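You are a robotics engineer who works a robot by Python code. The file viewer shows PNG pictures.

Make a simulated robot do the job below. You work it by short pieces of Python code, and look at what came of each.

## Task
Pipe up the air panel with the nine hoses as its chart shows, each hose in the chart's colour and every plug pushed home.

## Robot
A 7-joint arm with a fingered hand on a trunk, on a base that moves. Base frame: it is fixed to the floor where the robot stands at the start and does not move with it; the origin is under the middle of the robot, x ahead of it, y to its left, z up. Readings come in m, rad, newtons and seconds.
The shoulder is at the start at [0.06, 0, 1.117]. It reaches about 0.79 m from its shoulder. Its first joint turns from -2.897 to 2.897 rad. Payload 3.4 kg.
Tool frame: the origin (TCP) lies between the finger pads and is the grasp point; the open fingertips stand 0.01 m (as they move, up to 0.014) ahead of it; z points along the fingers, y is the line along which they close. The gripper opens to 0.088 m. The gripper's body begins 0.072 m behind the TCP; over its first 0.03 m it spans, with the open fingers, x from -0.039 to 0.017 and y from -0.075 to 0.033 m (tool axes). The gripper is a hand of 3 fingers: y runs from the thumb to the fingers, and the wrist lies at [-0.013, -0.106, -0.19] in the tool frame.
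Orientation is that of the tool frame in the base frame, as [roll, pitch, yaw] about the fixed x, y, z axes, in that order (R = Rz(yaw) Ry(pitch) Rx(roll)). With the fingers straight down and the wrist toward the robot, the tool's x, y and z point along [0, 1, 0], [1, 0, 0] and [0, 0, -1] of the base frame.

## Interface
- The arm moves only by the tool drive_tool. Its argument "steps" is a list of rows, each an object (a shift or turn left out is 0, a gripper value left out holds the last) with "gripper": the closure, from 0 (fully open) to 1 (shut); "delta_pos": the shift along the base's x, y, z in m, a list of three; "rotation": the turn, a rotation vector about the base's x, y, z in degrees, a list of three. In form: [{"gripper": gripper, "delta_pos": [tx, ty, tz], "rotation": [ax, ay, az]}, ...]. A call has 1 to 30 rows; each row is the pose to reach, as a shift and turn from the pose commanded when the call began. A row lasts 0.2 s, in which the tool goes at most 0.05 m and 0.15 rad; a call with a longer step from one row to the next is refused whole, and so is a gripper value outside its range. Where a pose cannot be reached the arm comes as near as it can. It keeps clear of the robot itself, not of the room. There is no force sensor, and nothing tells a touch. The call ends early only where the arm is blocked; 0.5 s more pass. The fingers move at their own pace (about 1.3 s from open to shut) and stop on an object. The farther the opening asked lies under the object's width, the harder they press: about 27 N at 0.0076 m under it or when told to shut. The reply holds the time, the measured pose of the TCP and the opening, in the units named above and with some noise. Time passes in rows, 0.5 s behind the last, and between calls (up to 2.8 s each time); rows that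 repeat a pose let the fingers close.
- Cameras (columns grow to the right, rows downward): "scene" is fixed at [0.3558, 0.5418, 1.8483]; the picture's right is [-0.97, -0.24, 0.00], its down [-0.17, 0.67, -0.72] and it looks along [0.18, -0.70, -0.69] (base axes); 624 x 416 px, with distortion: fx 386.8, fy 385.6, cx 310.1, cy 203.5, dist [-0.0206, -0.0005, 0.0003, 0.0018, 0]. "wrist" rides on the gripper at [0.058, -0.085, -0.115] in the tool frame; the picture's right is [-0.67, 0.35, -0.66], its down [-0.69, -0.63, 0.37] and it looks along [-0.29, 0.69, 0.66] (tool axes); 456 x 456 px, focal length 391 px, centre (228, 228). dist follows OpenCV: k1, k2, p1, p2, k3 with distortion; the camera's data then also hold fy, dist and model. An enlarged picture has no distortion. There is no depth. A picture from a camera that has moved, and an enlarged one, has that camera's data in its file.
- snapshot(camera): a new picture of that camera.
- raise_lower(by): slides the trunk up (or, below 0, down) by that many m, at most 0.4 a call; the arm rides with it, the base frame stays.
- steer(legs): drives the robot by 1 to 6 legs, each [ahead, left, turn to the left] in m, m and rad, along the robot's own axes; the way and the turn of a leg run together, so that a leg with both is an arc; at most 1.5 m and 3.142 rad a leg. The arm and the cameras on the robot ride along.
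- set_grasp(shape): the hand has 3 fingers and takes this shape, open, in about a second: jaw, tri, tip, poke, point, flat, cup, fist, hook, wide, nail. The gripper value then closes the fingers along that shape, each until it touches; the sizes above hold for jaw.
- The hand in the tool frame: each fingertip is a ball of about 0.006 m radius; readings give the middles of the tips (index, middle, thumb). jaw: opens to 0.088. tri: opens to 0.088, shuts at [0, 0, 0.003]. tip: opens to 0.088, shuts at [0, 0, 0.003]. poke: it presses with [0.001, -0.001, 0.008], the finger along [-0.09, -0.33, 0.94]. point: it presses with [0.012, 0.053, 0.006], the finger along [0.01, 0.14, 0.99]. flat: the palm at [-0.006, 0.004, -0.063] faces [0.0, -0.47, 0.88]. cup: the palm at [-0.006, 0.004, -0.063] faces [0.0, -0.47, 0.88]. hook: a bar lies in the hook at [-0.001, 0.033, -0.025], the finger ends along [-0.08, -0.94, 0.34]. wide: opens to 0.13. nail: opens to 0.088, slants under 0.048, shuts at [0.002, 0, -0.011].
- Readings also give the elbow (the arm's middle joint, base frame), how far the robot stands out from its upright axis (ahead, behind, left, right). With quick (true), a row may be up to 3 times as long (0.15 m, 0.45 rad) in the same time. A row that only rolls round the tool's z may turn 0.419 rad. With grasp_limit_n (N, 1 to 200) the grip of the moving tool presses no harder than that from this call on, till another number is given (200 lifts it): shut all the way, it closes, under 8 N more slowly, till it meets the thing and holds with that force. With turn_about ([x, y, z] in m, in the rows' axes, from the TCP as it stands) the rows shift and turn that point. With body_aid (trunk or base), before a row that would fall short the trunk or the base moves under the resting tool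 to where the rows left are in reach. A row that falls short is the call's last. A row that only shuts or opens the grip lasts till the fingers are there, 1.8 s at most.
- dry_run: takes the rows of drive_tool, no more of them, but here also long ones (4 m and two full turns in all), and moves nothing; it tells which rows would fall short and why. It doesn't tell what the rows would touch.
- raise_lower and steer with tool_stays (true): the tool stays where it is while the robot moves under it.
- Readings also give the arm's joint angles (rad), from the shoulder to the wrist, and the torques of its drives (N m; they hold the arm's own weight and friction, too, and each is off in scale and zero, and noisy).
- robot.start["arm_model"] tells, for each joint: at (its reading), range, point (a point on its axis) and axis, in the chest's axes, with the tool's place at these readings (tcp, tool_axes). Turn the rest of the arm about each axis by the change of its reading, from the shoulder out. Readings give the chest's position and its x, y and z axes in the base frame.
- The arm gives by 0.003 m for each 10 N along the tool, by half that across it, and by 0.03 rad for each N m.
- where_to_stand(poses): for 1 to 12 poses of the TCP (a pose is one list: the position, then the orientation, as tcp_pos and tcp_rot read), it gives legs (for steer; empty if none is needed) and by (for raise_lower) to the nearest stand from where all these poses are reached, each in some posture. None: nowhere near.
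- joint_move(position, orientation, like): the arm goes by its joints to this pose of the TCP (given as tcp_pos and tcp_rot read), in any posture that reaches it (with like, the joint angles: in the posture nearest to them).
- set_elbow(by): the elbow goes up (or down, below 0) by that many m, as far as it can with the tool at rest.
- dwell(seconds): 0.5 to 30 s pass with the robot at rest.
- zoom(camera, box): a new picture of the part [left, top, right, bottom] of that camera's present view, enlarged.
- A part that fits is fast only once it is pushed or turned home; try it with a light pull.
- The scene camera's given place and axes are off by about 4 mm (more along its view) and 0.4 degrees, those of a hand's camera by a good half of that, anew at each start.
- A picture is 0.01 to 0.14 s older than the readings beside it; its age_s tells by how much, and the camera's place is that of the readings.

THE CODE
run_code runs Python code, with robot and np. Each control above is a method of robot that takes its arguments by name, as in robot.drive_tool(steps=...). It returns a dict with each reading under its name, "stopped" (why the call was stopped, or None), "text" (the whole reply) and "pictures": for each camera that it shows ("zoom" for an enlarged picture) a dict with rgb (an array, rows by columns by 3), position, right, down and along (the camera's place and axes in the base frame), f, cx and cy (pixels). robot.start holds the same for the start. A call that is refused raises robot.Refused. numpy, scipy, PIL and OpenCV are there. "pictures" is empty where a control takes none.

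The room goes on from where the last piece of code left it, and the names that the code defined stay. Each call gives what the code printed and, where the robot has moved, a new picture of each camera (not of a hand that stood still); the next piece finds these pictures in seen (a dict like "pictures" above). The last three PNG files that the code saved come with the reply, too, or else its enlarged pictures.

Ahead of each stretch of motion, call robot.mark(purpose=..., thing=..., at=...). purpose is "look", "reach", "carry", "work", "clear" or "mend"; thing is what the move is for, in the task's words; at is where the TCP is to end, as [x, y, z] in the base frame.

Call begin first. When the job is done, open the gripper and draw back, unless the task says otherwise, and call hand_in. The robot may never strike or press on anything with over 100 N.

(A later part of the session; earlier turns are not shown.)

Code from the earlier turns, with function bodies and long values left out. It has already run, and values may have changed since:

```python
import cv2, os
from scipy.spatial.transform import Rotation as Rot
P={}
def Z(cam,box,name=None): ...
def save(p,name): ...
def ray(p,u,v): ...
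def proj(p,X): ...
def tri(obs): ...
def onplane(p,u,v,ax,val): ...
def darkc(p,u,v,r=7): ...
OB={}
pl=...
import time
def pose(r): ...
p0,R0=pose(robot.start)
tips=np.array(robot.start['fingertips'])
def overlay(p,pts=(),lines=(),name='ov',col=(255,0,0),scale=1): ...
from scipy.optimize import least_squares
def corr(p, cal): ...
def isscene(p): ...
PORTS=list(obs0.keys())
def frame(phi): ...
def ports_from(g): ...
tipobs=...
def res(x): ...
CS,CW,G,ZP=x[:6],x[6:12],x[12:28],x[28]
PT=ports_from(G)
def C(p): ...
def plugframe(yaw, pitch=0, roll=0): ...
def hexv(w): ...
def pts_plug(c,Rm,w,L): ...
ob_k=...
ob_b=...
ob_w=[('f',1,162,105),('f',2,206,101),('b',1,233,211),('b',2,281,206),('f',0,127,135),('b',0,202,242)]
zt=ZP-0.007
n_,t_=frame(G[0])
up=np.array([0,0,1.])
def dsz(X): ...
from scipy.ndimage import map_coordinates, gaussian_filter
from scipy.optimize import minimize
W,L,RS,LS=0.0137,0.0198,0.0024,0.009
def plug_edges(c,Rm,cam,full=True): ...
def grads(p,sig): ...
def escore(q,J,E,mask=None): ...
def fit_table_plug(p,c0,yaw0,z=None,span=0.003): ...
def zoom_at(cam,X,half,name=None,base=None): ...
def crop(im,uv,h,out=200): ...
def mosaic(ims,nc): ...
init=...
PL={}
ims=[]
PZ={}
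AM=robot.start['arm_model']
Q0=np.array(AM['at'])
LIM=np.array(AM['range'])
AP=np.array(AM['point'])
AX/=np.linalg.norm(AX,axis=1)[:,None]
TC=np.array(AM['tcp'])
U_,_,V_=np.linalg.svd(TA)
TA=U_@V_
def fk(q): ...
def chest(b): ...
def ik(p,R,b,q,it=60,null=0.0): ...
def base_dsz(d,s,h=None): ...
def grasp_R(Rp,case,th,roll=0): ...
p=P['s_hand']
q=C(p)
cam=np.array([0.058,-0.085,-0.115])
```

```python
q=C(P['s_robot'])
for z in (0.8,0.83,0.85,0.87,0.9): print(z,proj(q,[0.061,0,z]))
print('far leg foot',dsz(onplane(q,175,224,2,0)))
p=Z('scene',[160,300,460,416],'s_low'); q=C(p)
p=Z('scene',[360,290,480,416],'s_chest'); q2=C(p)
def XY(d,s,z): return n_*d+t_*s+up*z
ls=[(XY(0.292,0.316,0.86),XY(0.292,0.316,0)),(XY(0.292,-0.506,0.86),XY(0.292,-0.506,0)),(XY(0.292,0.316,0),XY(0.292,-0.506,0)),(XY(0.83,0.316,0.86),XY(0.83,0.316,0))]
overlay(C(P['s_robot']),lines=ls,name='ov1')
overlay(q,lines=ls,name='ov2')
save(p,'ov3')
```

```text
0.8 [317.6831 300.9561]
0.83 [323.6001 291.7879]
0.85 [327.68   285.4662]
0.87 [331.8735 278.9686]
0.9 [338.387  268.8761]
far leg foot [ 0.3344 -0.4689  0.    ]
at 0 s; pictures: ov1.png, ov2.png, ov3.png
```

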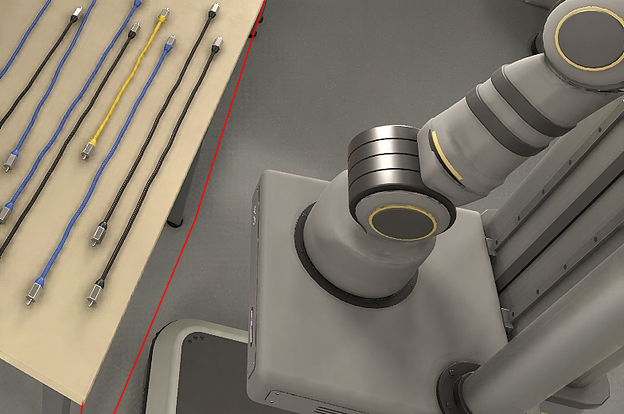

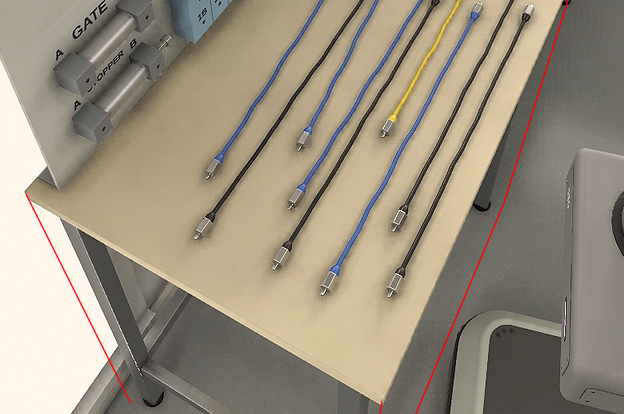

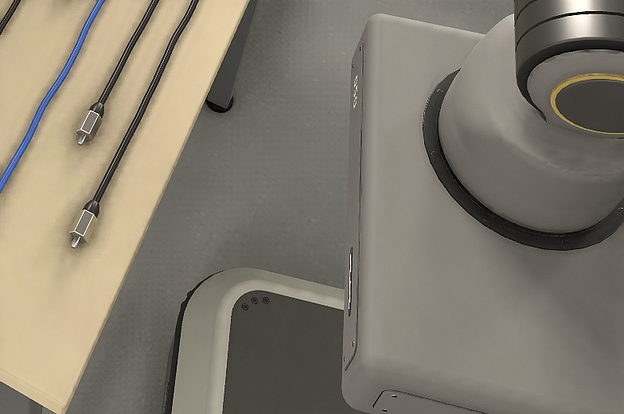

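```python
from scipy.spatial.transform import Slerp
from scipy.interpolate import CubicSpline
S={'r':robot.start}; LOG=[]
def LASTW(): return S['w'] if 'w' in S else robot.start['pictures']['wrist']
def took(r,show=True):
    S['r']=r; LOG.append(r)
    if 'wrist' in r.get('pictures',{}): S['w']=r['pictures']['wrist']
    if show:
        p,R=pose(r); print('t',r['t'],'stopped',r['stopped'],'tcp dsz',dsz(p),'open',r['opening'],'q',r['joint angles'],'tq',r['joint torques'])
    return r
def rows_for(p0,R0,way,v=0.035,w=0.11,g=None,ease=True,nmin=1,rnd=0.04):
    """way: list of (p,R); corners are rounded; rows as shifts from (p0,R0)"""
    Ps=[p0]+[a[0] for a in way]; Rs=Rot.from_matrix([R0]+[a[1] for a in way])
    c=[max(np.linalg.norm(Ps[i+1]-Ps[i])/v,(Rs[i+1]*Rs[i].inv()).magnitude()/w,1e-3) for i in range(len(way))]
    T=np.concatenate([[0],np.cumsum(c)]); tt=np.linspace(0,T[-1],600)
    Pd=np.stack([np.interp(tt,T,np.array(Ps)[:,k]) for k in range(3)],1); Qd=Slerp(T,Rs)(tt).as_quat()
    for i in range(1,len(Qd)):
        if Qd[i]@Qd[i-1]<0: Qd[i]*=-1
    if len(way)>1:
        h=int(min(rnd/v,0.9*min(c))/T[-1]*600)
        if h>1:
            def sm(A):
                B=np.vstack([2*A[0]-A[h:0:-1],A,2*A[-1]-A[-2:-h-2:-1]]); k=np.hanning(2*h+1); k/=k.sum()
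                return np.stack([np.convolve(B[:,j],k,'valid') for j in range(A.shape[1])],1)
            Pd,Qd=sm(Pd),sm(Qd)
    N=max(nmin,int(np.ceil(T[-1]+(1.5 if ease and T[-1]>1.5 else 0))))
    sp=np.ones(N)
    if ease and N>=4: sp[[0,-1]]=0.4; sp[[1,-2]]=0.85
    f=np.cumsum(sp)/sp.sum()*T[-1]; rows=[];ab=[]
    for i,x in enumerate(f):
        p=np.array([np.interp(x,tt,Pd[:,k]) for k in range(3)]); R=Rot.from_quat([np.interp(x,tt,Qd[:,k]) for k in range(4)])
        row={'delta_pos':[float(a) for a in p-p0],'rotation':[float(a) for a in np.degrees((R*Rot.from_matrix(R0).inv()).as_rotvec())]}
        if g is not None: row['gripper']=float(g)
        rows.append(row); ab.append((p,R.as_matrix()))
    return rows,ab
def basenow():
    r=S['r']; x,y,h=r['robot x, y, heading']; return np.array([x,y,h,r['chest position'][2]])
def simpath(ab,b=None,q=None,show=True):
    b=basenow() if b is None else b; q=np.array(S['r']['joint angles'] if q is None else q); worst=0;Q=[]
    for p,R in ab:
        q,e,pts=ik(p,R,b,q,null=0.1); worst=max(worst,e); Q.append(q)
    if show: print('end q',np.round(q,2),'err',round(worst,4),'elbow',dsz(pts[3]),'wrist',dsz(pts[5]),'sw',np.linalg.norm(pts[5]-pts[1]).round(3),'margin',np.round(np.minimum(np.array(Q)-LIM[:,0],LIM[:,1]-np.array(Q)).min(0),2))
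    return q
def leg_to(b):
    x,y,h=basenow()[:3]; dh=b[2]-h; d=Rot.from_euler('z',-h).as_matrix()[:2,:2]@(np.array(b[:2])-[x,y])
    if abs(dh)>1e-4:
        V=np.array([[np.sin(dh),-(1-np.cos(dh))],[1-np.cos(dh),np.sin(dh)]])/dh; d=np.linalg.solve(V,d)
    return [float(d[0]),float(d[1]),float(dh)]
RP=plugframe(G[0])
SL=base_dsz(0.088,0.012)
print(leg_to(SL))
cp,cR=chest(SL); pS=cp+cR@(p0-[0,0,1.1165]); RS_=cR@R0
c,yaw=PL['k1L']; Rg=grasp_R(plugframe(yaw),'A',30)
rows,ab=rows_for(pS,RS_,[(c+up*0.07,Rg)]); print(len(rows)); q=simpath(ab,SL)
rows,ab=rows_for(c+up*0.07,Rg,[(c,Rg)]); q=simpath(ab,SL,q)
Ri=grasp_R(RP,'A',30,0)
for roll in (0,15,30,-15):
    Ri=grasp_R(RP,'A',30,roll)
    rows,ab=rows_for(c,Rg,[(c+up*0.07,Rg),(PT['STB']-n_*0.06,Ri),(PT['STB']-n_*0.0145,Ri)]); print(roll,len(rows)); q2=simpath(ab,SL,q)
c,yaw=PL['k1R']; Rg2=grasp_R(plugframe(yaw),'B',28)
rows,ab=rows_for(*ab[-1],[(PT['STB']-n_*0.08+up*0.06,Ri),(c+up*0.08,Rg2),(c,Rg2)]); q3=simpath(ab,SL,q2)
Ri2=grasp_R(RP,'B',28,0)
rows,ab=rows_for(c,Rg2,[(c+up*0.07,Rg2),(PT['1B']-n_*0.06,Ri2),(PT['1B']-n_*0.0165,Ri2)]); q4=simpath(ab,SL,q3)
```

```text
[0.08641436707682593, 0.001558997168134988, -0.2556689743267868]
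23
end q [-0.67  0.5  -0.34  2.07  2.23  0.34 -1.54] err 0.0002 elbow [0.2761 0.0968 1.3304] wrist [0.4801 0.1359 1.0969] sw 0.354 margin [2.2  0.64 1.69 0.06 0.63 0.22 1.46]
end q [-1.13  0.97 -0.85  2.02  2.4   0.72 -1.28] err 0.0002 elbow [0.2687 0.2066 1.2461] wrist [0.4799 0.136  1.0268] sw 0.365 margin [1.73 1.09 1.72 0.5  0.46 1.29 1.49]
0 20
end q [-0.39  1.   -0.02  1.11  2.22 -1.06 -0.53] err 0.0002 elbow [0.369  0.1012 1.2292] wrist [0.6347 0.2036 1.1002] sw 0.522 margin [1.6  1.06 1.59 0.49 0.5  0.95 1.74]
15 20
end q [-0.16  0.9   0.21  1.23  2.23 -0.92 -0.52] err 0.0002 elbow [0.37   0.0553 1.2521] wrist [0.6347 0.1591 1.1222] sw 0.507 margin [1.69 1.14 1.65 0.49 0.5  1.08 1.74]
30 20
end q [-0.83  1.16 -1.1   1.31  0.96  0.82  1.6 ] err 0.0002 elbow [0.3374 0.171  1.2071] wrist [0.6347 0.1104 1.132 ] sw 0.496 margin [1.7  0.9  1.44 0.5  0.51 1.18 1.4 ]
-15 20
end q [-0.53  1.15 -0.18  0.96  2.19 -1.22 -0.56] err 0.0002 elbow [0.3691 0.1336 1.1926] wrist [0.6346 0.2408 1.0674] sw 0.539 margin [1.47 0.91 1.47 0.48 0.5  0.79 1.74]
end q [ 0.62  0.73  0.08  1.86  0.21 -0.24 -0.95] err 0.0001 elbow [ 0.3123 -0.1022  1.2882] wrist [ 0.4813 -0.195   1.0423] sw 0.398 margin [2.24 0.98 2.22 0.5  0.71 0.78 2.04]
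end q [ 0.78  1.37  1.19  1.06 -0.48  0.9  -1.88] err 0.0001 elbow [ 0.3542 -0.1476  1.156 ] wrist [ 0.6605 -0.1203  1.1008] sw 0.528 margin [1.65 0.69 1.36 0.64 2.37 1.11 1.12]
at 0 s; pictures: none, as the robot has not moved
```

```python
c,yaw=PL['k1L']
robot.mark(purpose='reach',thing='black hose, plug for STOPPER B',at=[float(a) for a in c+up*0.07])
r=took(robot.steer(legs=[leg_to(SL)]))
print(r['text'])
print(dsz(np.array([*r['robot x, y, heading'][:2],0])),SL)
def camtool(r):
    p,R=pose(r); w=r['pictures']['wrist']; M=np.array([w['right'],w['down'],w['along']]).T
    return R.T@(np.array(w['position'])-p), (R.T@M).T
if 'wrist' in r['pictures']: print(camtool(r))
pc,Rc=pose(r); Rg=grasp_R(plugframe(yaw),'A',30)
rows,ab=rows_for(pc,Rc,[(c+up*0.065,Rg)],g=0.6)
print(len(rows),robot.dry_run(steps=rows)['text'])
```

```text
t 1.4 stopped None tcp dsz [ 0.215  -0.2298  1.3608] open 0.0876 q [0.04, -0.482, -0.958, 1.237, 0.154, 1.826, -0.949] tq [-0.12, 1.87, 2.33, -3.34, 0.33, -0.29, 0.0]
t: 1.4
tcp_pos: [0.1499, -0.2767, 1.3608]
tcp_rot: [3.138, 0.001, 1.319]
opening: 0.0876
shape: jaw
fingertips: [[0.0045, 0.0497, 0.0022], [-0.0086, 0.0502, 0.0027], [-0.0006, -0.05, 0.0004]]
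joint angles: [0.04, -0.482, -0.958, 1.237, 0.154, 1.826, -0.949]
joint torques: [-0.12, 1.87, 2.33, -3.34, 0.33, -0.29, 0.0]
elbow: [0.0362, -0.019, 1.3575]
trunk travel left (down, up): [-0.59, 0.0]
robot x, y, heading: [0.0823, -0.0042, -0.25]
stands out: [0.273, 0.278, 0.276, 0.307]
chest position: [0.082, -0.0067, 1.1161]
chest axes: [[0.9686, -0.2487, 0.0021], [0.2487, 0.9686, -0.0002], [-0.002, 0.0008, 1.0]]
[0.0807 0.0167 0.    ] [ 0.0882 -0.0106 -0.2557]
23 every row is in reach
fingertips at the last pose, as now bent (base frame): [[0.679, 0.077, 0.935], [0.677, 0.065, 0.927], [0.582, 0.097, 0.933]]
at 1 s; pictures: scene, wrist
```

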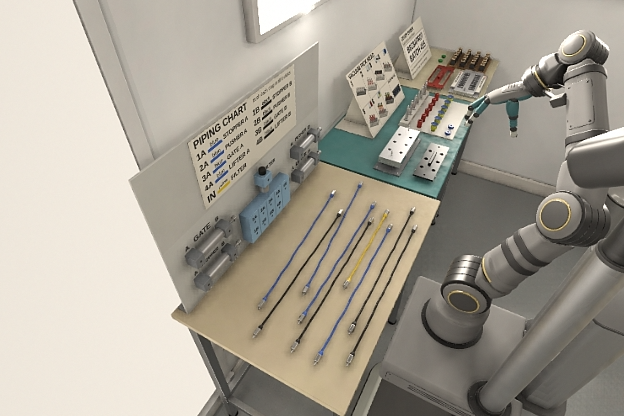

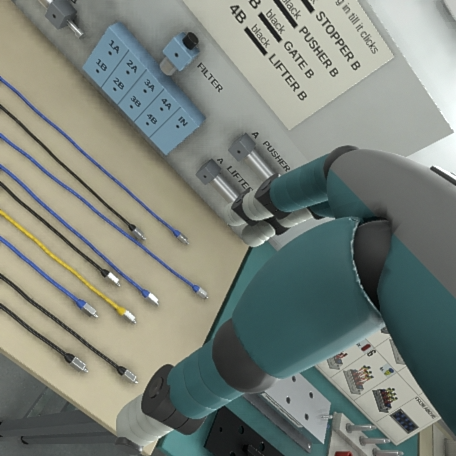

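```python
w=seen['wrist']; S['w']=w
def camtool(r,w):
    p,R=pose(r); M=np.array([w['right'],w['down'],w['along']]).T
    return R.T@(np.array(w['position'])-p), (R.T@M).T
print(camtool(S['r'],w)); print(camtool(robot.start,robot.start['pictures']['wrist']))
DB=[]  # (meta, name, u, v, sigma)
def meta(p): return {k:v for k,v in p.items() if k!='rgb'}
def port_fit(p,X,Rr=0.0032,search=0.004):
    """find the dark hole near the expected place; works on a rectified patch of the face"""
    q=C(p); k=10000.; n=int((search+0.007)*k); g=np.arange(-n,n+1)/k
    pts=X[None,None]+(-g)[None,:,None]*t_+(-g)[:,None,None]*up
    uv=proj(q,pts.reshape(-1,3)).reshape(len(g),len(g),2).astype(np.float32)
    im=cv2.remap(np.asarray(p['rgb']).astype(np.uint8),uv[...,0],uv[...,1],cv2.INTER_LINEAR)
    gr=im.astype(np.float32)[...,2]
    m=int(0.0055*k); yy,xx=np.mgrid[-m:m+1,-m:m+1]; rr=np.hypot(xx,yy)/k
    T=cv2.GaussianBlur((rr>0.0027).astype(np.float32),(0,0),3)
    cc=cv2.matchTemplate(gr,T,cv2.TM_CCOEFF_NORMED); cc=cv2.GaussianBlur(cc,(0,0),1.5)
    iy,ix=np.unravel_index(cc.argmax(),cc.shape); sc=cc.max()
    o=np.array([ix,iy],float)
    if 0<ix<cc.shape[1]-1 and 0<iy<cc.shape[0]-1:
        o[0]+=0.5*(cc[iy,ix-1]-cc[iy,ix+1])/(cc[iy,ix-1]-2*cc[iy,ix]+cc[iy,ix+1]); o[1]+=0.5*(cc[iy-1,ix]-cc[iy+1,ix])/(cc[iy-1,ix]-2*cc[iy,ix]+cc[iy+1,ix])
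    else: sc=0
    o=o+m; Xf=X-(o[0]-n)/k*t_-(o[1]-n)/k*up
    im=im.copy(); cv2.circle(im,(int(o[0]*16),int(o[1]*16)),int(0.0038*k*16),(255,0,0),1,cv2.LINE_AA,4); cv2.drawMarker(im,(n,n),(0,255,0),cv2.MARKER_CROSS,10)
    return proj(q,Xf),sc,dsz(Xf-X),im
def look_ports(cam,names,half=38,search=0.004,add=False,thr=0.7,nm='m'):
    ims=[];out=[]
    b=C(LASTW()) if cam=='wrist' else C(robot.start['pictures']['scene'])
    for k in names:
        u,v=proj(b,PT[k])
        if (PT[k]-b['position'])@b['along']<0.02 or not(6<u<(450 if cam=='wrist' else 618) and 6<v<(450 if cam=='wrist' else 410)): continue
        p=zoom_at(cam,PT[k],half); uv,sc,off,im=port_fit(p,PT[k],search=search)
        print(k,round(float(sc),2),(off[1:]*1000).round(2),end=' | ')
        im=cv2.resize(im,(130,130),interpolation=cv2.INTER_AREA); cv2.putText(im,k,(2,14),0,0.5,(255,255,0),1); ims.append(im)
        if sc>thr: out.append((meta(p),k,uv[0],uv[1],1.0))
    print()
    if ims and nm: save(mosaic(ims,6),nm)
    if add: DB.extend(out)
    return out
o1=look_ports('wrist',PORTS,nm='m1')
o2=look_ports('scene',PORTS,half=34,nm='m2')
```

```text
(array([ 0.0579, -0.0846, -0.1151]), array([[-0.669 ,  0.349 , -0.6564],
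       [-0.6862, -0.6294,  0.3647],
       [-0.2858,  0.6943,  0.6605]]))
(array([ 0.0599, -0.0841, -0.114 ]), array([[-0.67  ,  0.3482, -0.6557],
       [-0.6852, -0.63  ,  0.3655],
       [-0.2857,  0.6943,  0.6606]]))
1A 0.87 [0.26 1.19] | 2A 0.86 [0.22 1.37] | 3A 0.87 [0.21 1.48] | 4A 0.87 [0.25 1.53] | IN 0.87 [0.26 1.64] | 1B 0.86 [0.21 1.19] | 2B 0.87 [0.16 1.39] | 3B 0.87 [0.15 1.49] | 4B 0.87 [0.15 1.59] | FIL 0.86 [0.46 1.22] | STB 0.89 [0.33 1.07] | PUA 0.89 [0.43 1.79] | PUB 0.5 [ 0.36 -4.4 ] | LIA 0.91 [0.23 2.08] | LIB 0.0 [ 5.5 -1.3] | 
1A 0.87 [-0.27 -0.23] | 2A 0.87 [-0.08  0.04] | 3A 0.88 [-0.11 -0.12] | 4A 0.88 [-0.08 -0.07] | IN 0.88 [-0.07 -0.08] | 1B 0.87 [-0.02 -0.41] | 2B 0.88 [-0.01 -0.09] | 3B 0.87 [-0.07 -0.31] | 4B 0.87 [-0.22 -0.35] | FIL 0.87 [0.14 0.05] | STA 0.9 [-0.08 -0.43] | STB 0.92 [ 0.04 -0.04] | GAB 0.9 [-0.02  0.01] | GAA 0.89 [0.04 0.15] | PUA 0.92 [ 0.   -0.04] | PUB 0.93 [-0.2  -0.29] | LIA 0.94 [-0.23 -0.23] | LIB 0.94 [-0.46 -0.39] |
at 1 s; pictures: m1.png, m2.png
```

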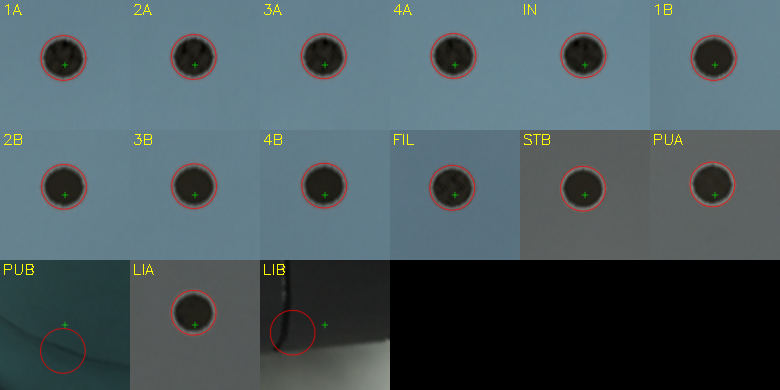

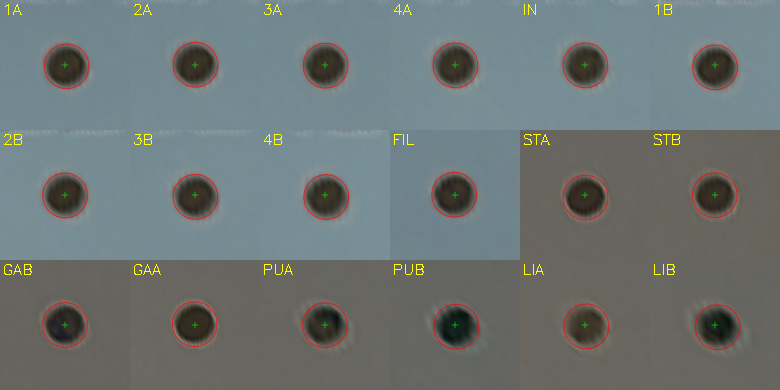

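```python
DB+=o1+o2
for k,l in OB.items():
    for p,u,v in l:
        if not isscene(p):
            uv,sc,off,im=port_fit(p,PT[k])
            if sc>0.7: DB.append((meta(p),k,uv[0],uv[1],1.0))
print(len(DB))
CT=[camtool(robot.start,robot.start['pictures']['wrist']),camtool(S['r'],w)]
def drive(rows,**kw):
    r=robot.drive_tool(steps=rows,**kw); took(r)
    if 'wrist' in r['pictures']: CT.append(camtool(r,r['pictures']['wrist']))
    extra=[l for l in r['text'].split('\n') if not any(l.startswith(k) for k in ('t:','tcp_','opening','shape','fingertips:','joint','elbow','trunk travel','robot x','stands out','chest'))]
    if extra: print('  >>',extra)
    return r
r=drive(rows)
print(r['fingertips'],r['elbow'],list(r['pictures'].keys()))
print(pose(r)[0]-ab[-1][0], Rot.from_matrix(pose(r)[1]@ab[-1][1].T).as_rotvec())
print(CT[-1])
```

```text
44
t 7.2 stopped None tcp dsz [0.5871 0.2384 0.9329] open 0.0353 q [-0.396, 0.51, -0.075, 2.033, 2.295, 0.284, -1.707] tq [0.31, -10.36, -0.04, -4.32, 0.02, 0.41, 0.03]
[[0.0041, 0.0229, 0.0036], [-0.0092, 0.0237, 0.0036], [-0.0007, -0.0237, 0.0019]] [0.298, -0.0058, 1.3275] []
[ 0.0007 -0.0042 -0.0009] [-0.0034  0.0014  0.0049]
(array([ 0.0579, -0.0846, -0.1151]), array([[-0.669 ,  0.349 , -0.6564],
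       [-0.6862, -0.6294,  0.3647],
       [-0.2858,  0.6943,  0.6605]]))
at 7 s; pictures: scene, wrist
```

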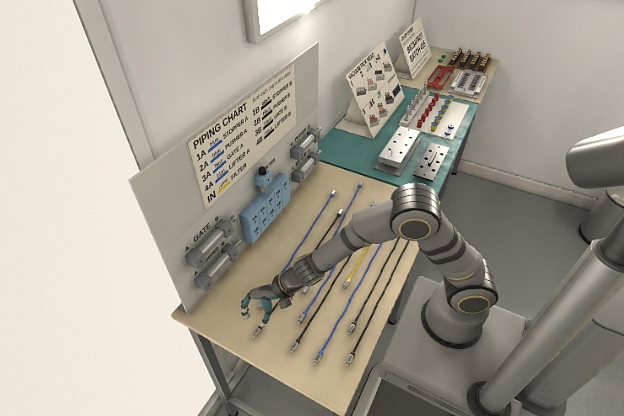

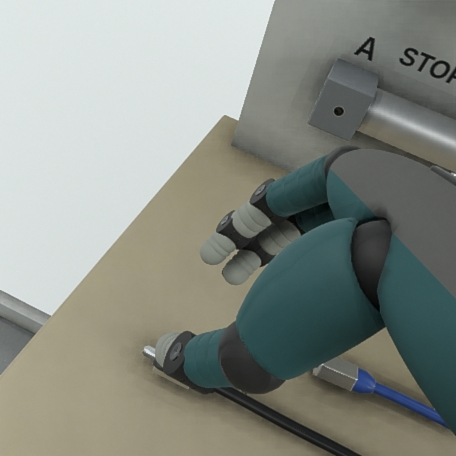

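```python
def snap():
    w=robot.snapshot(camera='wrist')['pictures']['wrist']; S['w']=w; return w
def drive(rows,**kw):
    r=robot.drive_tool(steps=rows,**kw); took(r)
    w=snap(); CT.append(camtool(r,w))
    extra=[l for l in r['text'].split('\n') if not any(l.startswith(k) for k in ('t:','tcp_','opening','shape','fingertips:','joint','elbow','trunk travel','robot x','stands out','chest'))]
    if extra: print('  >>',extra)
    return r
w=snap(); CT.append(camtool(S['r'],w)); print(CT[-1])
r=S['r']; pc,Rc=pose(r)
cp=np.array(r['chest position']); cR=np.array(r['chest axes']).T
x,Rx,_,_=fk(r['joint angles']); print(r['chest axes'],r['robot x, y, heading'],cp); print('fk',cp+cR@x,cp+cR.T@x,pc)
o=look_ports('wrist',PORTS,search=0.008,nm=None)
p=Z('wrist',[130,220,270,400],'w3'); q=C(p)
c,yaw=PL['k1L']; tp=pc+np.array(r['fingertips'])@Rc.T
ls=[e[:2] for e in plug_edges(c,plugframe(yaw),q['position'])]
im1=overlay(q,pts=tp,lines=ls,name=None)
p=Z('wrist',[300,335,390,425],'w3b'); q=C(p); c,yaw=PL['b1L']
im2=overlay(q,lines=[e[:2] for e in plug_edges(c,plugframe(yaw),q['position'])],name=None)
save(np.hstack([im1,im2]),'ov1')
p=zoom_at('scene',pc-up*0.01,34,'s3'); overlay(C(p),pts=tp,name='ov2')
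```

```text
(array([ 0.0591, -0.0837, -0.1146]), array([[-0.6696,  0.3502, -0.655 ],
       [-0.6857, -0.6302,  0.3641],
       [-0.2852,  0.6929,  0.6621]]))
[[0.9688, -0.248, 0.0002], [0.248, 0.9688, -0.0008], [0.0, 0.0008, 1.0]] [0.0822, -0.0041, -0.25] [ 0.0848 -0.0069  1.1165]
fk [0.631  0.0818 0.9312] [0.5211 0.3337 0.9314] [0.6283 0.0822 0.9329]
STA 0.86 [-0.95  2.66] |
at 7 s; pictures: ov1.png, ov2.png
```

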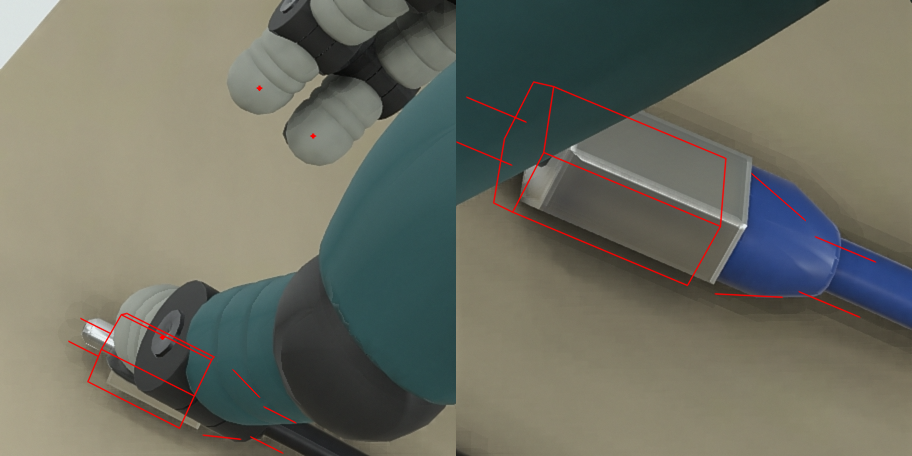

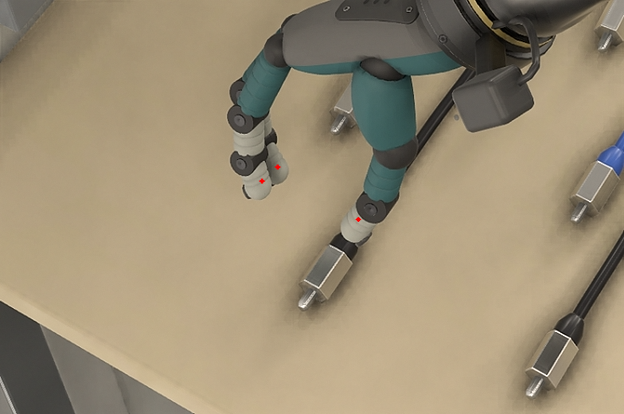

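```python
DB+=o
hv=hexv(W)
def loc(a,k): return hv[k]+[(L/2 if a=='f' else -L/2),0,0]
# plug observations: (meta, plug name, local point, u, v, sigma)
PO=[]
for k,(c,yaw) in PL.items():
    q=C(PZ[k])
    for lp in [loc('f',1),loc('f',2),loc('b',1),loc('b',2)]:
        u,v=proj(q,c+plugframe(yaw)@lp); PO.append((meta(PZ[k]),k,lp,u,v,1.5))
for a,k,u,v in [('b',1,289,226),('b',2,295,158),('b',0,257,283),('f',1,118,150),('f',0,67,200)]: PO.append((meta(P['w3b']),'b1L',loc(a,k),u,v,4))
PO.append((meta(P['w3']),'k1L',np.array([0.0189,0,0]),84,327,2.5))
for a,k,u,v in ob_w: PO.append((meta(P['w_plug']),'k1L',loc(a,k),u,v,3))
nm={'b1 near':'b1L','k1 near':'k1L','b2 near':'b2L','b3 near':'b3L','b1 far':'b1R','k1 far':'k1R','b3 far':'b3R','k2 far':'k2R','y far':'yR','b4 far':'b4R','k4 far':'k4R'}
for n,a,b in pl:
    p=P[b[0]]; c,yaw=PL[nm[n]]
    c2,y2,sc=fit_table_plug(p,onplane(C(p),b[1],b[2],2,ZP),yaw); u,v=proj(C(p),c2); PO.append((meta(p),nm[n],np.zeros(3),u,v,0.8))
# fingertip observations: (meta, wrist meta of that stand, tool point, u, v, sigma)
TO=[]
w0=meta(robot.start['pictures']['wrist'])
for p,u,v,i,sg in tipobs: TO.append((meta(p),w0,tips[i],u,v,sg))
ft=np.array(S['r']['fingertips']); w3=meta(S['w'])
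TO+=[(meta(P['w3']),w3,ft[0],255,86,2),(meta(P['w3']),w3,ft[1],312,136,2),(meta(P['s3']),w3,ft[0],258,187,2),(meta(P['s3']),w3,ft[1],276,171,2.5),(meta(P['s3']),w3,ft[2],355,231,2.5)]
def mount():
    pm=np.mean([a[0] for a in CT],0); Rm=Rot.from_matrix([a[1].T for a in CT]).mean().as_matrix()
    return np.clip(pm,np.array([0.058,-0.085,-0.115])-0.0005,np.array([0.058,-0.085,-0.115])+0.0005),Rm
def orth(p):
    M=np.array([p['right'],p['down'],p['along']],float).T; U,_,Vt=np.linalg.svd(M); return U@Vt
def tool_of(w,mt=None):
    pm,Rm=mount() if mt is None else mt
    R=orth(w)@Rm.T; return np.array(w['position'])-R@pm,R
def skey(p): return tuple(np.round(np.concatenate([p['position'],p['along']]),4))
def shifted(p,e):
    q=dict(p); Re=Rot.from_rotvec(e[3:]).as_matrix(); q['position']=np.array(p['position'])+e[:3]
    q['right'],q['down'],q['along']=(Re@orth(p)).T; return q
def BA(sp=0.0005,sr=0.0007,show=True):
    global CS,CW,G,ZP,PT,n_,t_,RP,PL0,STE
    st=sorted({skey(o[0]) for o in DB+PO+TO if not isscene(o[0])}|{skey(o[1]) for o in TO}); si={k:i for i,k in enumerate(st)}
    pn=sorted({o[1] for o in PO}); pi={k:i for i,k in enumerate(pn)}; mt=mount()
    n1=29+3*len(pn)
    def res(x):
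        cs,cw,g,zt=x[:6],x[6:12],x[12:28],x[28]; pp=x[29:n1].reshape(-1,3); E=x[n1:].reshape(-1,6)
        cams={}
        def CC(p):
            k=skey(p)
            if k not in cams: cams[k]=corr(p,cs) if isscene(p) else corr(shifted(p,E[si[k]]),cw)
            q=dict(p); q.update({a:cams[k][a] for a in('position','right','down','along')}); return q
        o=ports_from(g); r=[]
        for p,k,u,v,sg in DB: r+=list((proj(CC(p),o[k])-[u,v])/sg)
        for p,k,lp,u,v,sg in PO:
            a=pp[pi[k]]; cy,sy=np.cos(a[2]),np.sin(a[2]); r+=list((proj(CC(p),[a[0]+cy*lp[0]-sy*lp[1],a[1]+sy*lp[0]+cy*lp[1],zt+lp[2]])-[u,v])/sg)
        for p,w,lp,u,v,sg in TO:
            tp,tR=tool_of(shifted(w,E[si[skey(w)]]),mt); r+=list((proj(CC(p),tp+tR@lp)-[u,v])/sg)
        r+=list(cs[:3]/[0.004,0.004,0.006])+list(cs[3:]/0.007)+list(cw[:3]/0.003)+list(cw[3:]/0.004)+list((E/([sp]*3+[sr]*3)).ravel())
        return np.array(r)
    x0=np.concatenate([CS,CW,G,[ZP],np.array([[*PL[k][0][:2],PL[k][1]] for k in pn]).ravel(),np.zeros(6*len(st))])
    so=least_squares(res,x0,x_scale=0.001,loss='soft_l1',f_scale=2,max_nfev=12); x=so.x
    sd=np.sqrt(np.diag(np.linalg.inv(so.jac.T@so.jac)))
    CS,CW,G,ZP=x[:6],x[6:12],x[12:28],x[28]; PT=ports_from(G); n_,t_=frame(G[0]); RP=plugframe(G[0])
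    PL0={k:(np.array([*x[29+3*i:31+3*i],ZP]),x[31+3*i]) for k,i in pi.items()}
    STE=x[n1:].reshape(-1,6)
    if show:
        print('cost',round(so.cost,1),len(so.fun),'max',np.abs(so.fun).max().round(1)); print('cs',CS,sd[:6]); print('cw',CW,sd[6:12]); print('g',G,'\n ',sd[12:28]); print('zp',round(ZP,4),round(sd[28],4))
        print('stations mm',np.round(STE*1000,1).tolist())
    return so
t0=time.time(); so=BA(); print(time.time()-t0)
print(np.round(so.fun[2*len(DB)+2*72:2*len(DB)+2*len(PO)+2*len(TO)],1))
for k in ('k1L','b1L','k1R'): print(k,PL0[k],PL[k])
```

```text
cost 34.7 330 max 5.3
cs [-0.0021  0.0007  0.0044 -0.0031 -0.0063  0.0016] [0.0021 0.0014 0.0012 0.0012 0.002  0.0011]
cw [ 0.0031  0.0018  0.0001  0.0019  0.0008 -0.0005] [0.0003 0.0004 0.0007 0.0016 0.0012 0.0013]
g [-0.2555  0.7533 -0.0134  0.0439  0.9828  0.9308  0.7534  0.2182  0.0985 -0.301  -0.4207  0.9459  1.0508  0.7536 -0.1014  1.0865] 
  [0.002  0.001  0.0013 0.0001 0.001  0.0011 0.001  0.0014 0.0013 0.0015 0.0018 0.001  0.0009 0.001  0.0013 0.001 ]
zp 0.8684 0.001
stations mm [[0.3, 0.1, 0.3, -0.1, -0.7, 0.1], [-0.1, 0.0, -0.2, 0.1, 0.3, -0.1], [-0.5, 0.6, -0.5, 0.2, 0.3, 0.1]]
10.00222373008728
[-0.  -0.3 -0.3 -0.2 -0.3  0.2 -1.3  0.3  3.7  2.7 -0.2 -0.2 -0.5  0.  -0.6 -0.1  1.   0.2 -0.6  0.1 -0.5  0.3 -0.4 -0.   0.1 -0.2  0.1  0.   0.5 -0.8 -0.5
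  0.1 -0.7  0.4 -0.3  0.2 -0.3 -0.3 -0.6 -0.4 -0.1 -0.4 -0.1 -0.3  0.5  0.  -0.4  1.1 -2.2 -1.2  0.6 -0.1 -0.4  0.2  0.5 -0.2  1.8  0.3  0.2 -0.8  1.  -0.4
 -0.2  0.5  0.6 -2.6]
k1L (array([0.6283, 0.0844, 0.8684]), np.float64(1.319207041604766)) (array([0.6276, 0.0864, 0.8688]), np.float64(1.3193814462306381))
b1L (array([ 0.645 , -0.0018,  0.8684]), np.float64(1.3838679413429404)) (array([0.6443, 0.    , 0.8688]), np.float64(1.384373815954762))
k1R (array([ 0.4966, -0.4169,  0.8684]), np.float64(-1.8545004371378637)) (array([ 0.4962, -0.4148,  0.8688]), np.float64(-1.8544966941142202))
at 7 s; pictures: none, as the robot has not moved
```

```python
PO=[o for o in PO if not(o[1]=='b1L' and o[3]==67)]
PL.update(PL0)
FT=np.array([[0.0042,0.014,0.0035],[-0.0092,0.014,0.0035],[-0.0006,-0.014,0.0025]])
def grasp_pose(c,Rp,case,th,roll=None,front=0.0023,low=-0.0005):
    if roll is None: roll=-8 if case=='A' else 6
    R=grasp_R(Rp,case,th,roll); b=FT@R.T@Rp  # balls in plug axes, from the TCP
    off=np.array([front-b[:,0].max(),-(b[:2,1].mean()+b[2,1])/2,low-b[:,2].min()])
    return c+Rp@off,R
def now(): return tool_of(S['w'])
def go(way,dry=True,kw={},**k):
    p,R=now(); rows,ab=rows_for(p,R,way,**k)
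    if dry:
        d=robot.dry_run(steps=rows[:30])['text']
        if not d.startswith('every row'): print(d); return None
    r=drive(rows,**kw); p,R=now()
    print('  err mm',np.round(dsz(p-way[-1][0])*1000,1),'deg',np.round(np.degrees(dsz(Rot.from_matrix(R@way[-1][1].T).as_rotvec())),2))
    return r
c,yaw=PL['k1L']; pg,Rg=grasp_pose(c,plugframe(yaw),'A',27)
print((pg+FT@Rg.T-c)@plugframe(yaw)*1000)
robot.mark(purpose='reach',thing='black hose, plug for STOPPER B',at=[float(a) for a in pg])
r=go([(pg+up*0.025,Rg),(pg+up*0.0005,Rg)],v=0.02,rnd=0.015)
def view(X,hw=70,hs=22,lines=None,pts=None,name='v',plug=None):
    pw=zoom_at('wrist',X,hw); ps=zoom_at('scene',X,hs); ims=[]
    for p in (pw,ps):
        q=C(p); ls=list(lines or [])
        if plug is not None: ls+=[e[:2] for e in plug_edges(plug[0],plug[1],q['position'])]
        im=overlay(q,pts=pts if pts is not None else [],lines=ls,name=None)
        if p is ps: im=cv2.resize(im[:,105:519],(456,456),interpolation=cv2.INTER_CUBIC)
        ims.append(im)
    save(np.hstack(ims),name); return pw,ps
p,R=now(); pw,ps=view(c,pts=p+np.array(r['fingertips'])@R.T,plug=(c,plugframe(yaw)))
```

```text
[[  2.3    -13.5625   5.5243]
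 [ -9.6395 -14.4091  -0.5   ]
 [ -2.4308  13.9858   0.3518]]
t 8.6 stopped None tcp dsz [0.5863 0.2387 0.8757] open 0.0353 q [-0.686, 0.716, -0.326, 2.066, 2.833, 0.553, -2.119] tq [0.22, -9.94, -1.18, -3.5, 0.06, 0.6, 0.01]
  err mm [0.5 1.1 2.3] deg [ 0.17 -0.07 -0.34]
at 9 s; pictures: scene, wrist, v.png
```

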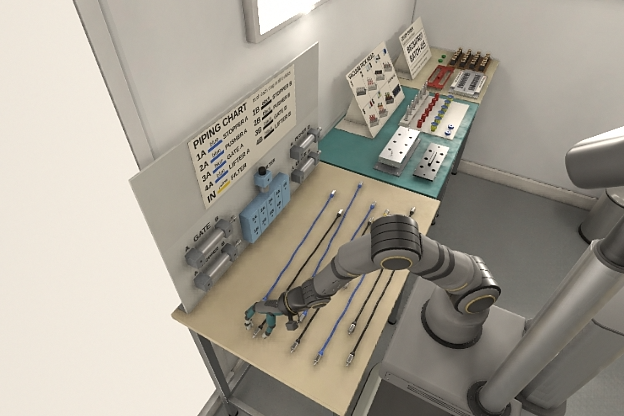

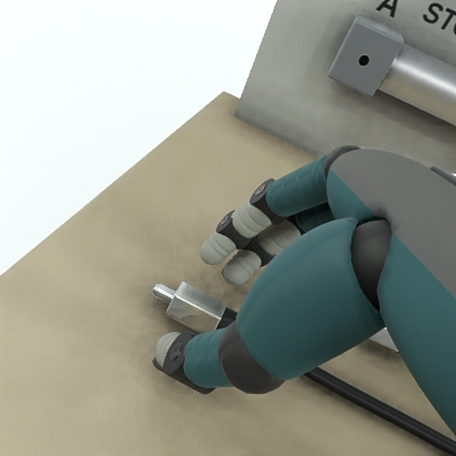

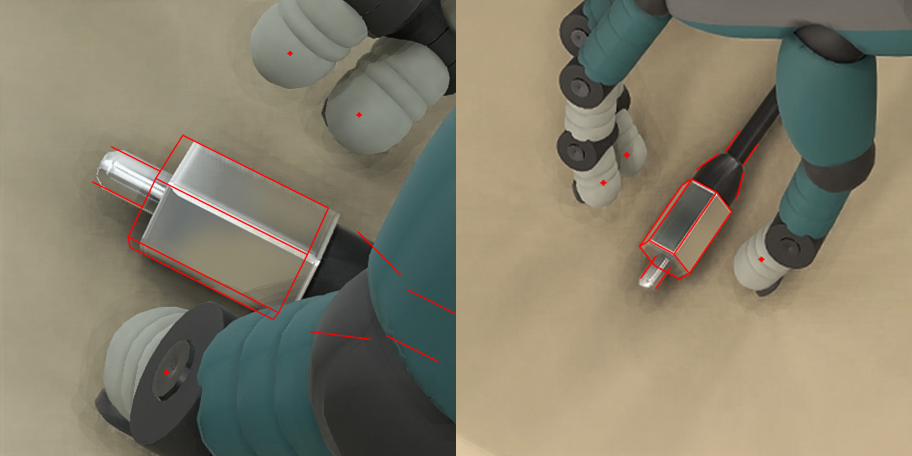

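```python
p4=Z('wrist',[146,262,246,362],'w4'); 
print(dsz(pg),dsz(now()[0]),CT[-1][0])
o4=look_ports('wrist',PORTS,search=0.006,nm=None)
def big(p,name,scale=2,grid=50):
    im=cv2.resize(np.asarray(p['rgb']).astype(np.uint8),None,fx=scale,fy=scale,interpolation=cv2.INTER_CUBIC)
    save(im,name)
big(p4,'b1')
p5=zoom_at('scene',c,18,'s4'); big(p5,'b2',1.5)
```

```text
[0.5861 0.2375 0.8732] [0.5866 0.2386 0.876 ] [ 0.0585 -0.0842 -0.1149]
STA 0.87 [-1.49 -0.1 ] |
at 9 s; pictures: b1.png, b2.png
```

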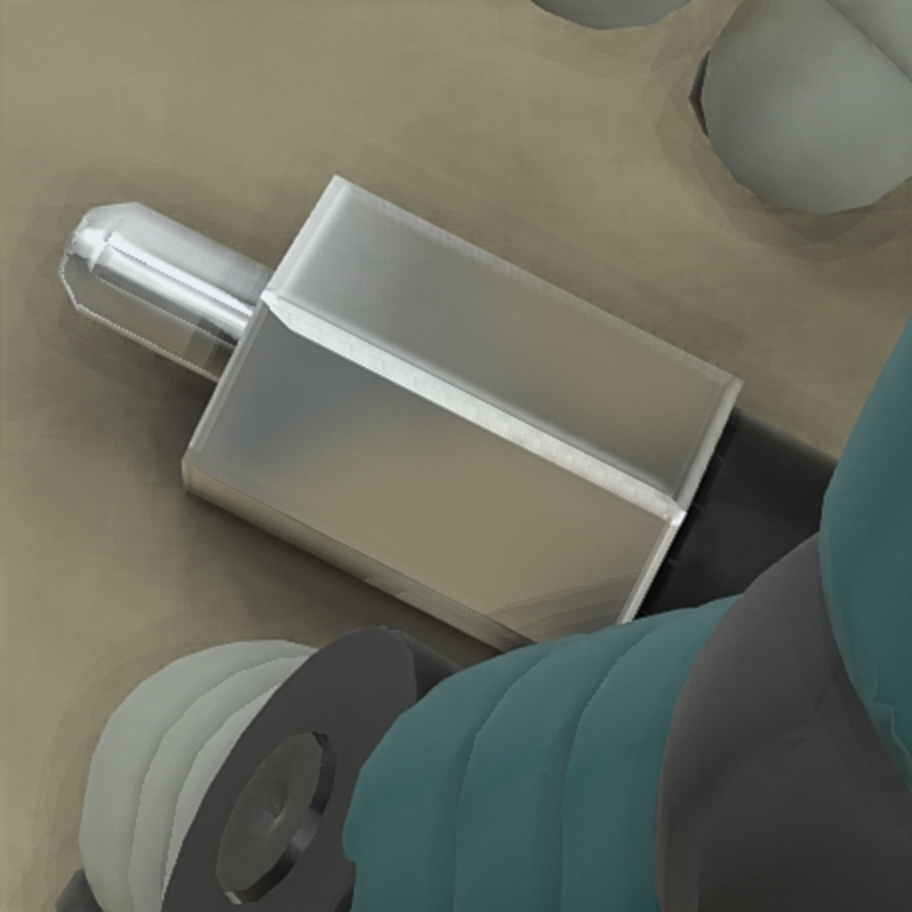

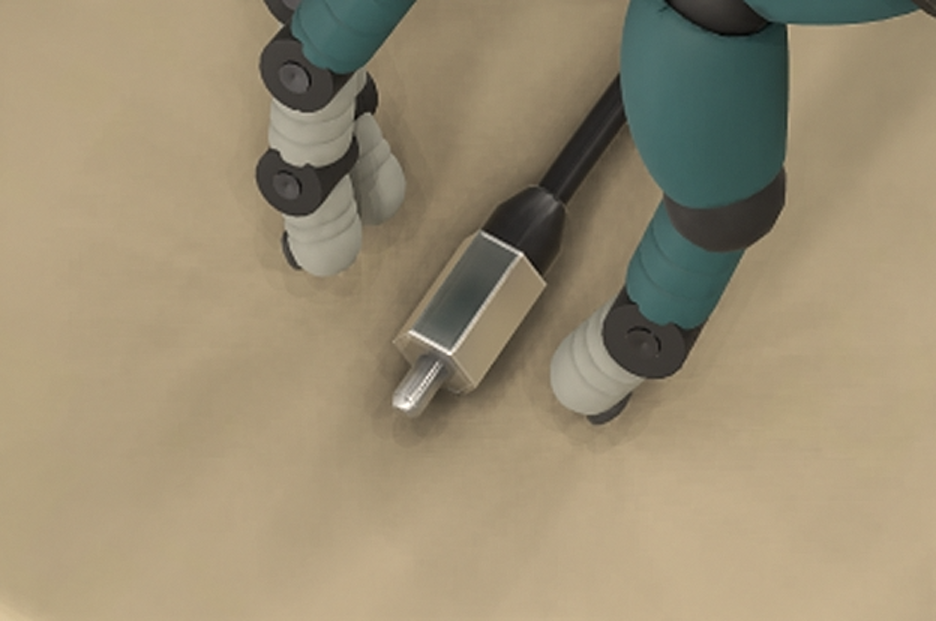

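```python
def un(u,v,s): return (u+0.5)/s-0.5,(v+0.5)/s-0.5
DB+=o4; w4=meta(S['w']); ft=np.array(S['r']['fingertips'])
c4=[('f',2,336,176),('b',2,743,382),('f',1,263,294),('b',1,684,517),('f',0,183,463),('f',5,185,492)]
for a,k,u,v in c4: PO.append((meta(p4),'k1L',loc(a,k),*un(u,v,2),1.5))
c5=[('f',1,450,354),('f',2,411,332),('b',1,523,255),('b',2,481,231),('f',0,471,391),('b',0,546,285),('f',3,394,342)]
for a,k,u,v in c5: PO.append((meta(p5),'k1L',loc(a,k),*un(u,v,1.5),1.5))
TO+=[(meta(p5),w4,ft[0],*un(326,243,1.5),2),(meta(p5),w4,ft[1],*un(374,192,1.5),3),(meta(p5),w4,ft[2],*un(584,381,1.5),3)]
so=BA(sp=0.001,sr=0.0012)
print(np.round(so.fun[2*len(DB)+2*72:2*len(DB)+2*len(PO)+2*len(TO)],1))
# plug size from the close view alone
q=C(p4)
def rr(x):
    F,B=pts_plug(x[:3],plugframe(*x[3:6]),x[6],0.020)
    return np.concatenate([proj(q,(F if a=='f' else B)[k])-un(u,v,2) for a,k,u,v in c4])
s2=least_squares(rr,[*PL0['k1L'][0],PL0['k1L'][1],0,0,0.014],x_scale=0.001); print(s2.x,np.round(s2.fun,1),PL0['k1L'])
cc,RR=s2.x[:3],plugframe(*s2.x[3:6])
for uv in [(135,202),(274,270),(76,309),(217,381),(73,245),(836,460),(735,408)]:
    o_,d_=ray(q,*un(*uv,2)); o_=RR.T@(o_-cc); d_=RR.T@d_; tt=-(o_[1:]@d_[1:])/(d_[1:]@d_[1:]); X=o_+tt*d_; print(uv,round(X[0]*1000,1),round(np.linalg.norm(X[1:])*1000,2))
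st=sorted({skey(o[0]) for o in DB+PO+TO if not isscene(o[0])}); e=STE[st.index(skey(w4))]
p,R=tool_of(shifted(w4,e)); c,yaw=PL0['k1L']; print((p+ft@R.T-c)@plugframe(yaw)*1000)
```

```text
cost 29.7 368 max 2.4
cs [-0.0023  0.0011  0.0061 -0.0022 -0.0059  0.0015] [0.0021 0.0015 0.0015 0.0012 0.002  0.0013]
cw [ 0.0029  0.0017 -0.0001  0.0014  0.0019 -0.0009] [0.0003 0.0004 0.0006 0.0018 0.0014 0.0016]
g [-0.2552  0.7531 -0.0146  0.0439  0.9832  0.9312  0.7533  0.2169  0.0972 -0.3021 -0.4219  0.946   1.051   0.7535 -0.1024  1.0868] 
  [0.0022 0.0009 0.0014 0.0001 0.0009 0.0009 0.0009 0.0015 0.0014 0.0016 0.0019 0.0009 0.0008 0.001  0.0014 0.0009]
zp 0.8684 0.0009
stations mm [[0.5, -0.4, 0.4, -0.2, -0.3, 0.5], [-0.1, -0.1, -0.3, 0.2, 0.2, -0.4], [0.2, 0.5, -0.0, 0.1, -0.3, -0.4], [-0.8, 0.0, 0.0, -0.1, 0.1, -0.2]]
[ 0.3  0.   0.   0.2  0.1  0.4 -0.8  0.6  0.8  0.  -0.5 -0.1 -0.5 -0.1  0.6  0.1 -0.9  0.2 -0.6  0.1 -0.8 -0.1  0.4  0.1 -0.  -0.   0.9 -0.5 -0.   0.3 -0.8
  0.8 -0.3  0.5 -0.3 -0.1 -0.5 -0.3 -0.  -0.4  0.1 -0.2  0.7 -0.1  0.2  0.4 -0.   0.7 -0.6  1.4  0.  -0.9 -0.1 -0.7  0.3 -0.9  0.   0.4 -1.  -0.  -0.5 -1.2
 -0.1 -0.4  1.9 -1.6  0.2 -0.1 -0.5 -0.2 -0.5  1.2 -2.4 -1.1  0.7 -0.2 -0.2  0.2  0.9 -0.2  1.7  0.4 -0.1 -0.7  0.8  0.2 -0.3  0.9  0.5 -2.1 -0.   0.4 -2.
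  1.3  1.2 -2. ]
[0.6288 0.0826 0.867  1.3099 0.0033 0.0076 0.014 ] [ 1.1 -0.2  0.2  0.6 -0.4  1.6  0.2 -1.3 -0.6 -0.5 -0.4 -0.2] (array([0.628 , 0.0833, 0.8684]), np.float64(1.3098266793409552))
(135, 202) 17.7 2.63
(274, 270) 10.8 2.76
(76, 309) 17.8 2.67
(217, 381) 10.8 2.64
(73, 245) 19.3 0.27
(836, 460) -15.3 6.58
(735, 408) -10.2 6.59
[[  5.081  -23.0007   9.4964]
 [ -6.7464 -24.6774   3.5945]
 [ -0.0847  23.0276   2.2716]]
at 9 s; pictures: none, as the robot has not moved
```

```python
W,L,RS,LS=0.014,0.020,0.00265,0.0093
PL.update(PL0)
c,yaw=PL['k1L']; a=plugframe(yaw)[:,0]
d=-0.0027*a-0.003*up
rows=[{'delta_pos':d.tolist(),'gripper':0.6},{'delta_pos':d.tolist(),'gripper':0.68},{'delta_pos':d.tolist(),'gripper':1.0}]
pb,Rb=now()
r=drive(rows); p,R=now(); print(dsz(p-pb)*1000,r['fingertips'])
pw,ps=view(c,hw=55,hs=20,pts=p+np.array(r['fingertips'])@R.T,plug=(c,plugframe(yaw)))
```

```text
t 9.9 stopped None tcp dsz [0.5888 0.2359 0.8748] open 0.0139 q [-0.679, 0.721, -0.328, 2.07, 2.827, 0.569, -2.117] tq [-0.42, -6.78, -0.57, -0.63, -0.3, -0.47, -0.18]
[ 1.4279 -1.5471 -0.1038] [[0.0054, 0.0077, 0.0011], [-0.0096, 0.0127, 0.0024], [0.0013, -0.0048, -0.0004]]
at 10 s; pictures: scene, wrist, v.png
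```

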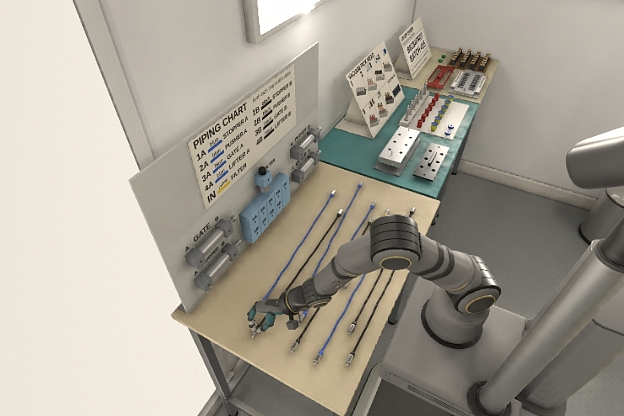

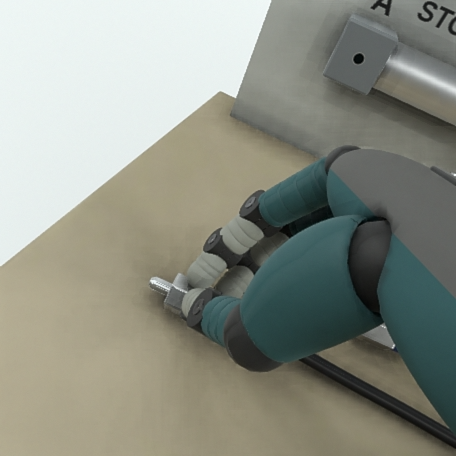

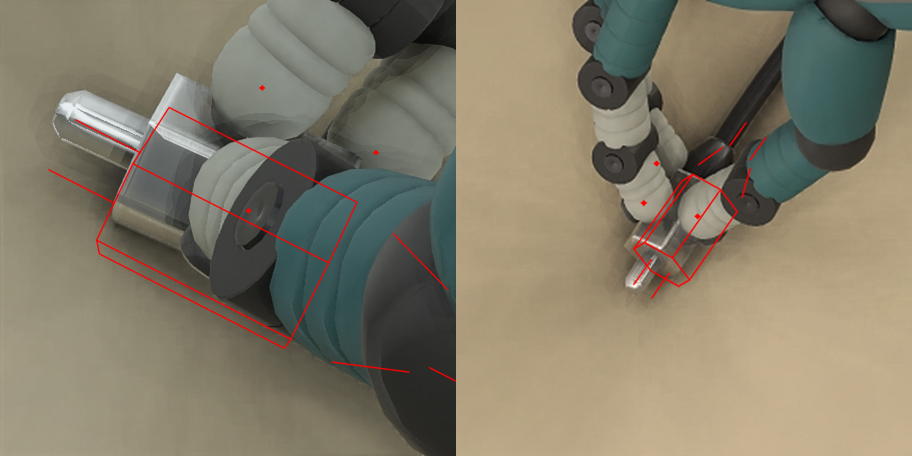

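```python
p6=Z('wrist',[140,235,260,355],'w6'); big(p6,'b1')
p7=zoom_at('scene',c+up*0.005,18,'s6'); big(p7,'b2',1.5)
print(S['r']['text'])
print(look_ports('wrist',PORTS,search=0.006,nm=None))
```

```text
t: 9.9
tcp_pos: [0.6293, 0.0796, 0.8748]
tcp_rot: [2.978, -0.47, 1.387]
opening: 0.0139
shape: jaw
fingertips: [[0.0054, 0.0077, 0.0011], [-0.0096, 0.0127, 0.0024], [0.0013, -0.0048, -0.0004]]
joint angles: [-0.679, 0.721, -0.328, 2.07, 2.827, 0.569, -2.117]
joint torques: [-0.42, -6.78, -0.57, -0.63, -0.3, -0.47, -0.18]
elbow: [0.3247, 0.0469, 1.2921]
joints allow a turn about the tool's z of: [5.76, -2.618]
trunk travel left (down, up): [-0.59, 0.0]
robot x, y, heading: [0.0822, -0.0041, -0.25]
stands out: [0.55, 0.278, 0.276, 0.278]
chest position: [0.0835, -0.0064, 1.1161]
chest axes: [[0.9688, -0.248, 0.0005], [0.248, 0.9688, -0.0008], [-0.0003, 0.0009, 1.0]]
STA 0.87 [0.69 0.75] | 
[({'position': array([0.5296, 0.1062, 0.991 ]), 'right': array([ 0.0639, -0.9446,  0.3219]), 'down': array([-0.6248, -0.2894, -0.7251]), 'along': array([ 0.7781, -0.1549, -0.6087]), 'f': 2343.5, 'cx': -558.0, 'cy': 1236.0, 'age_s': 0.03}, 'STA', np.float64(225.76356794516164), np.float64(220.8453518843171), 1.0)]
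at 10 s; pictures: b1.png, b2.png
```

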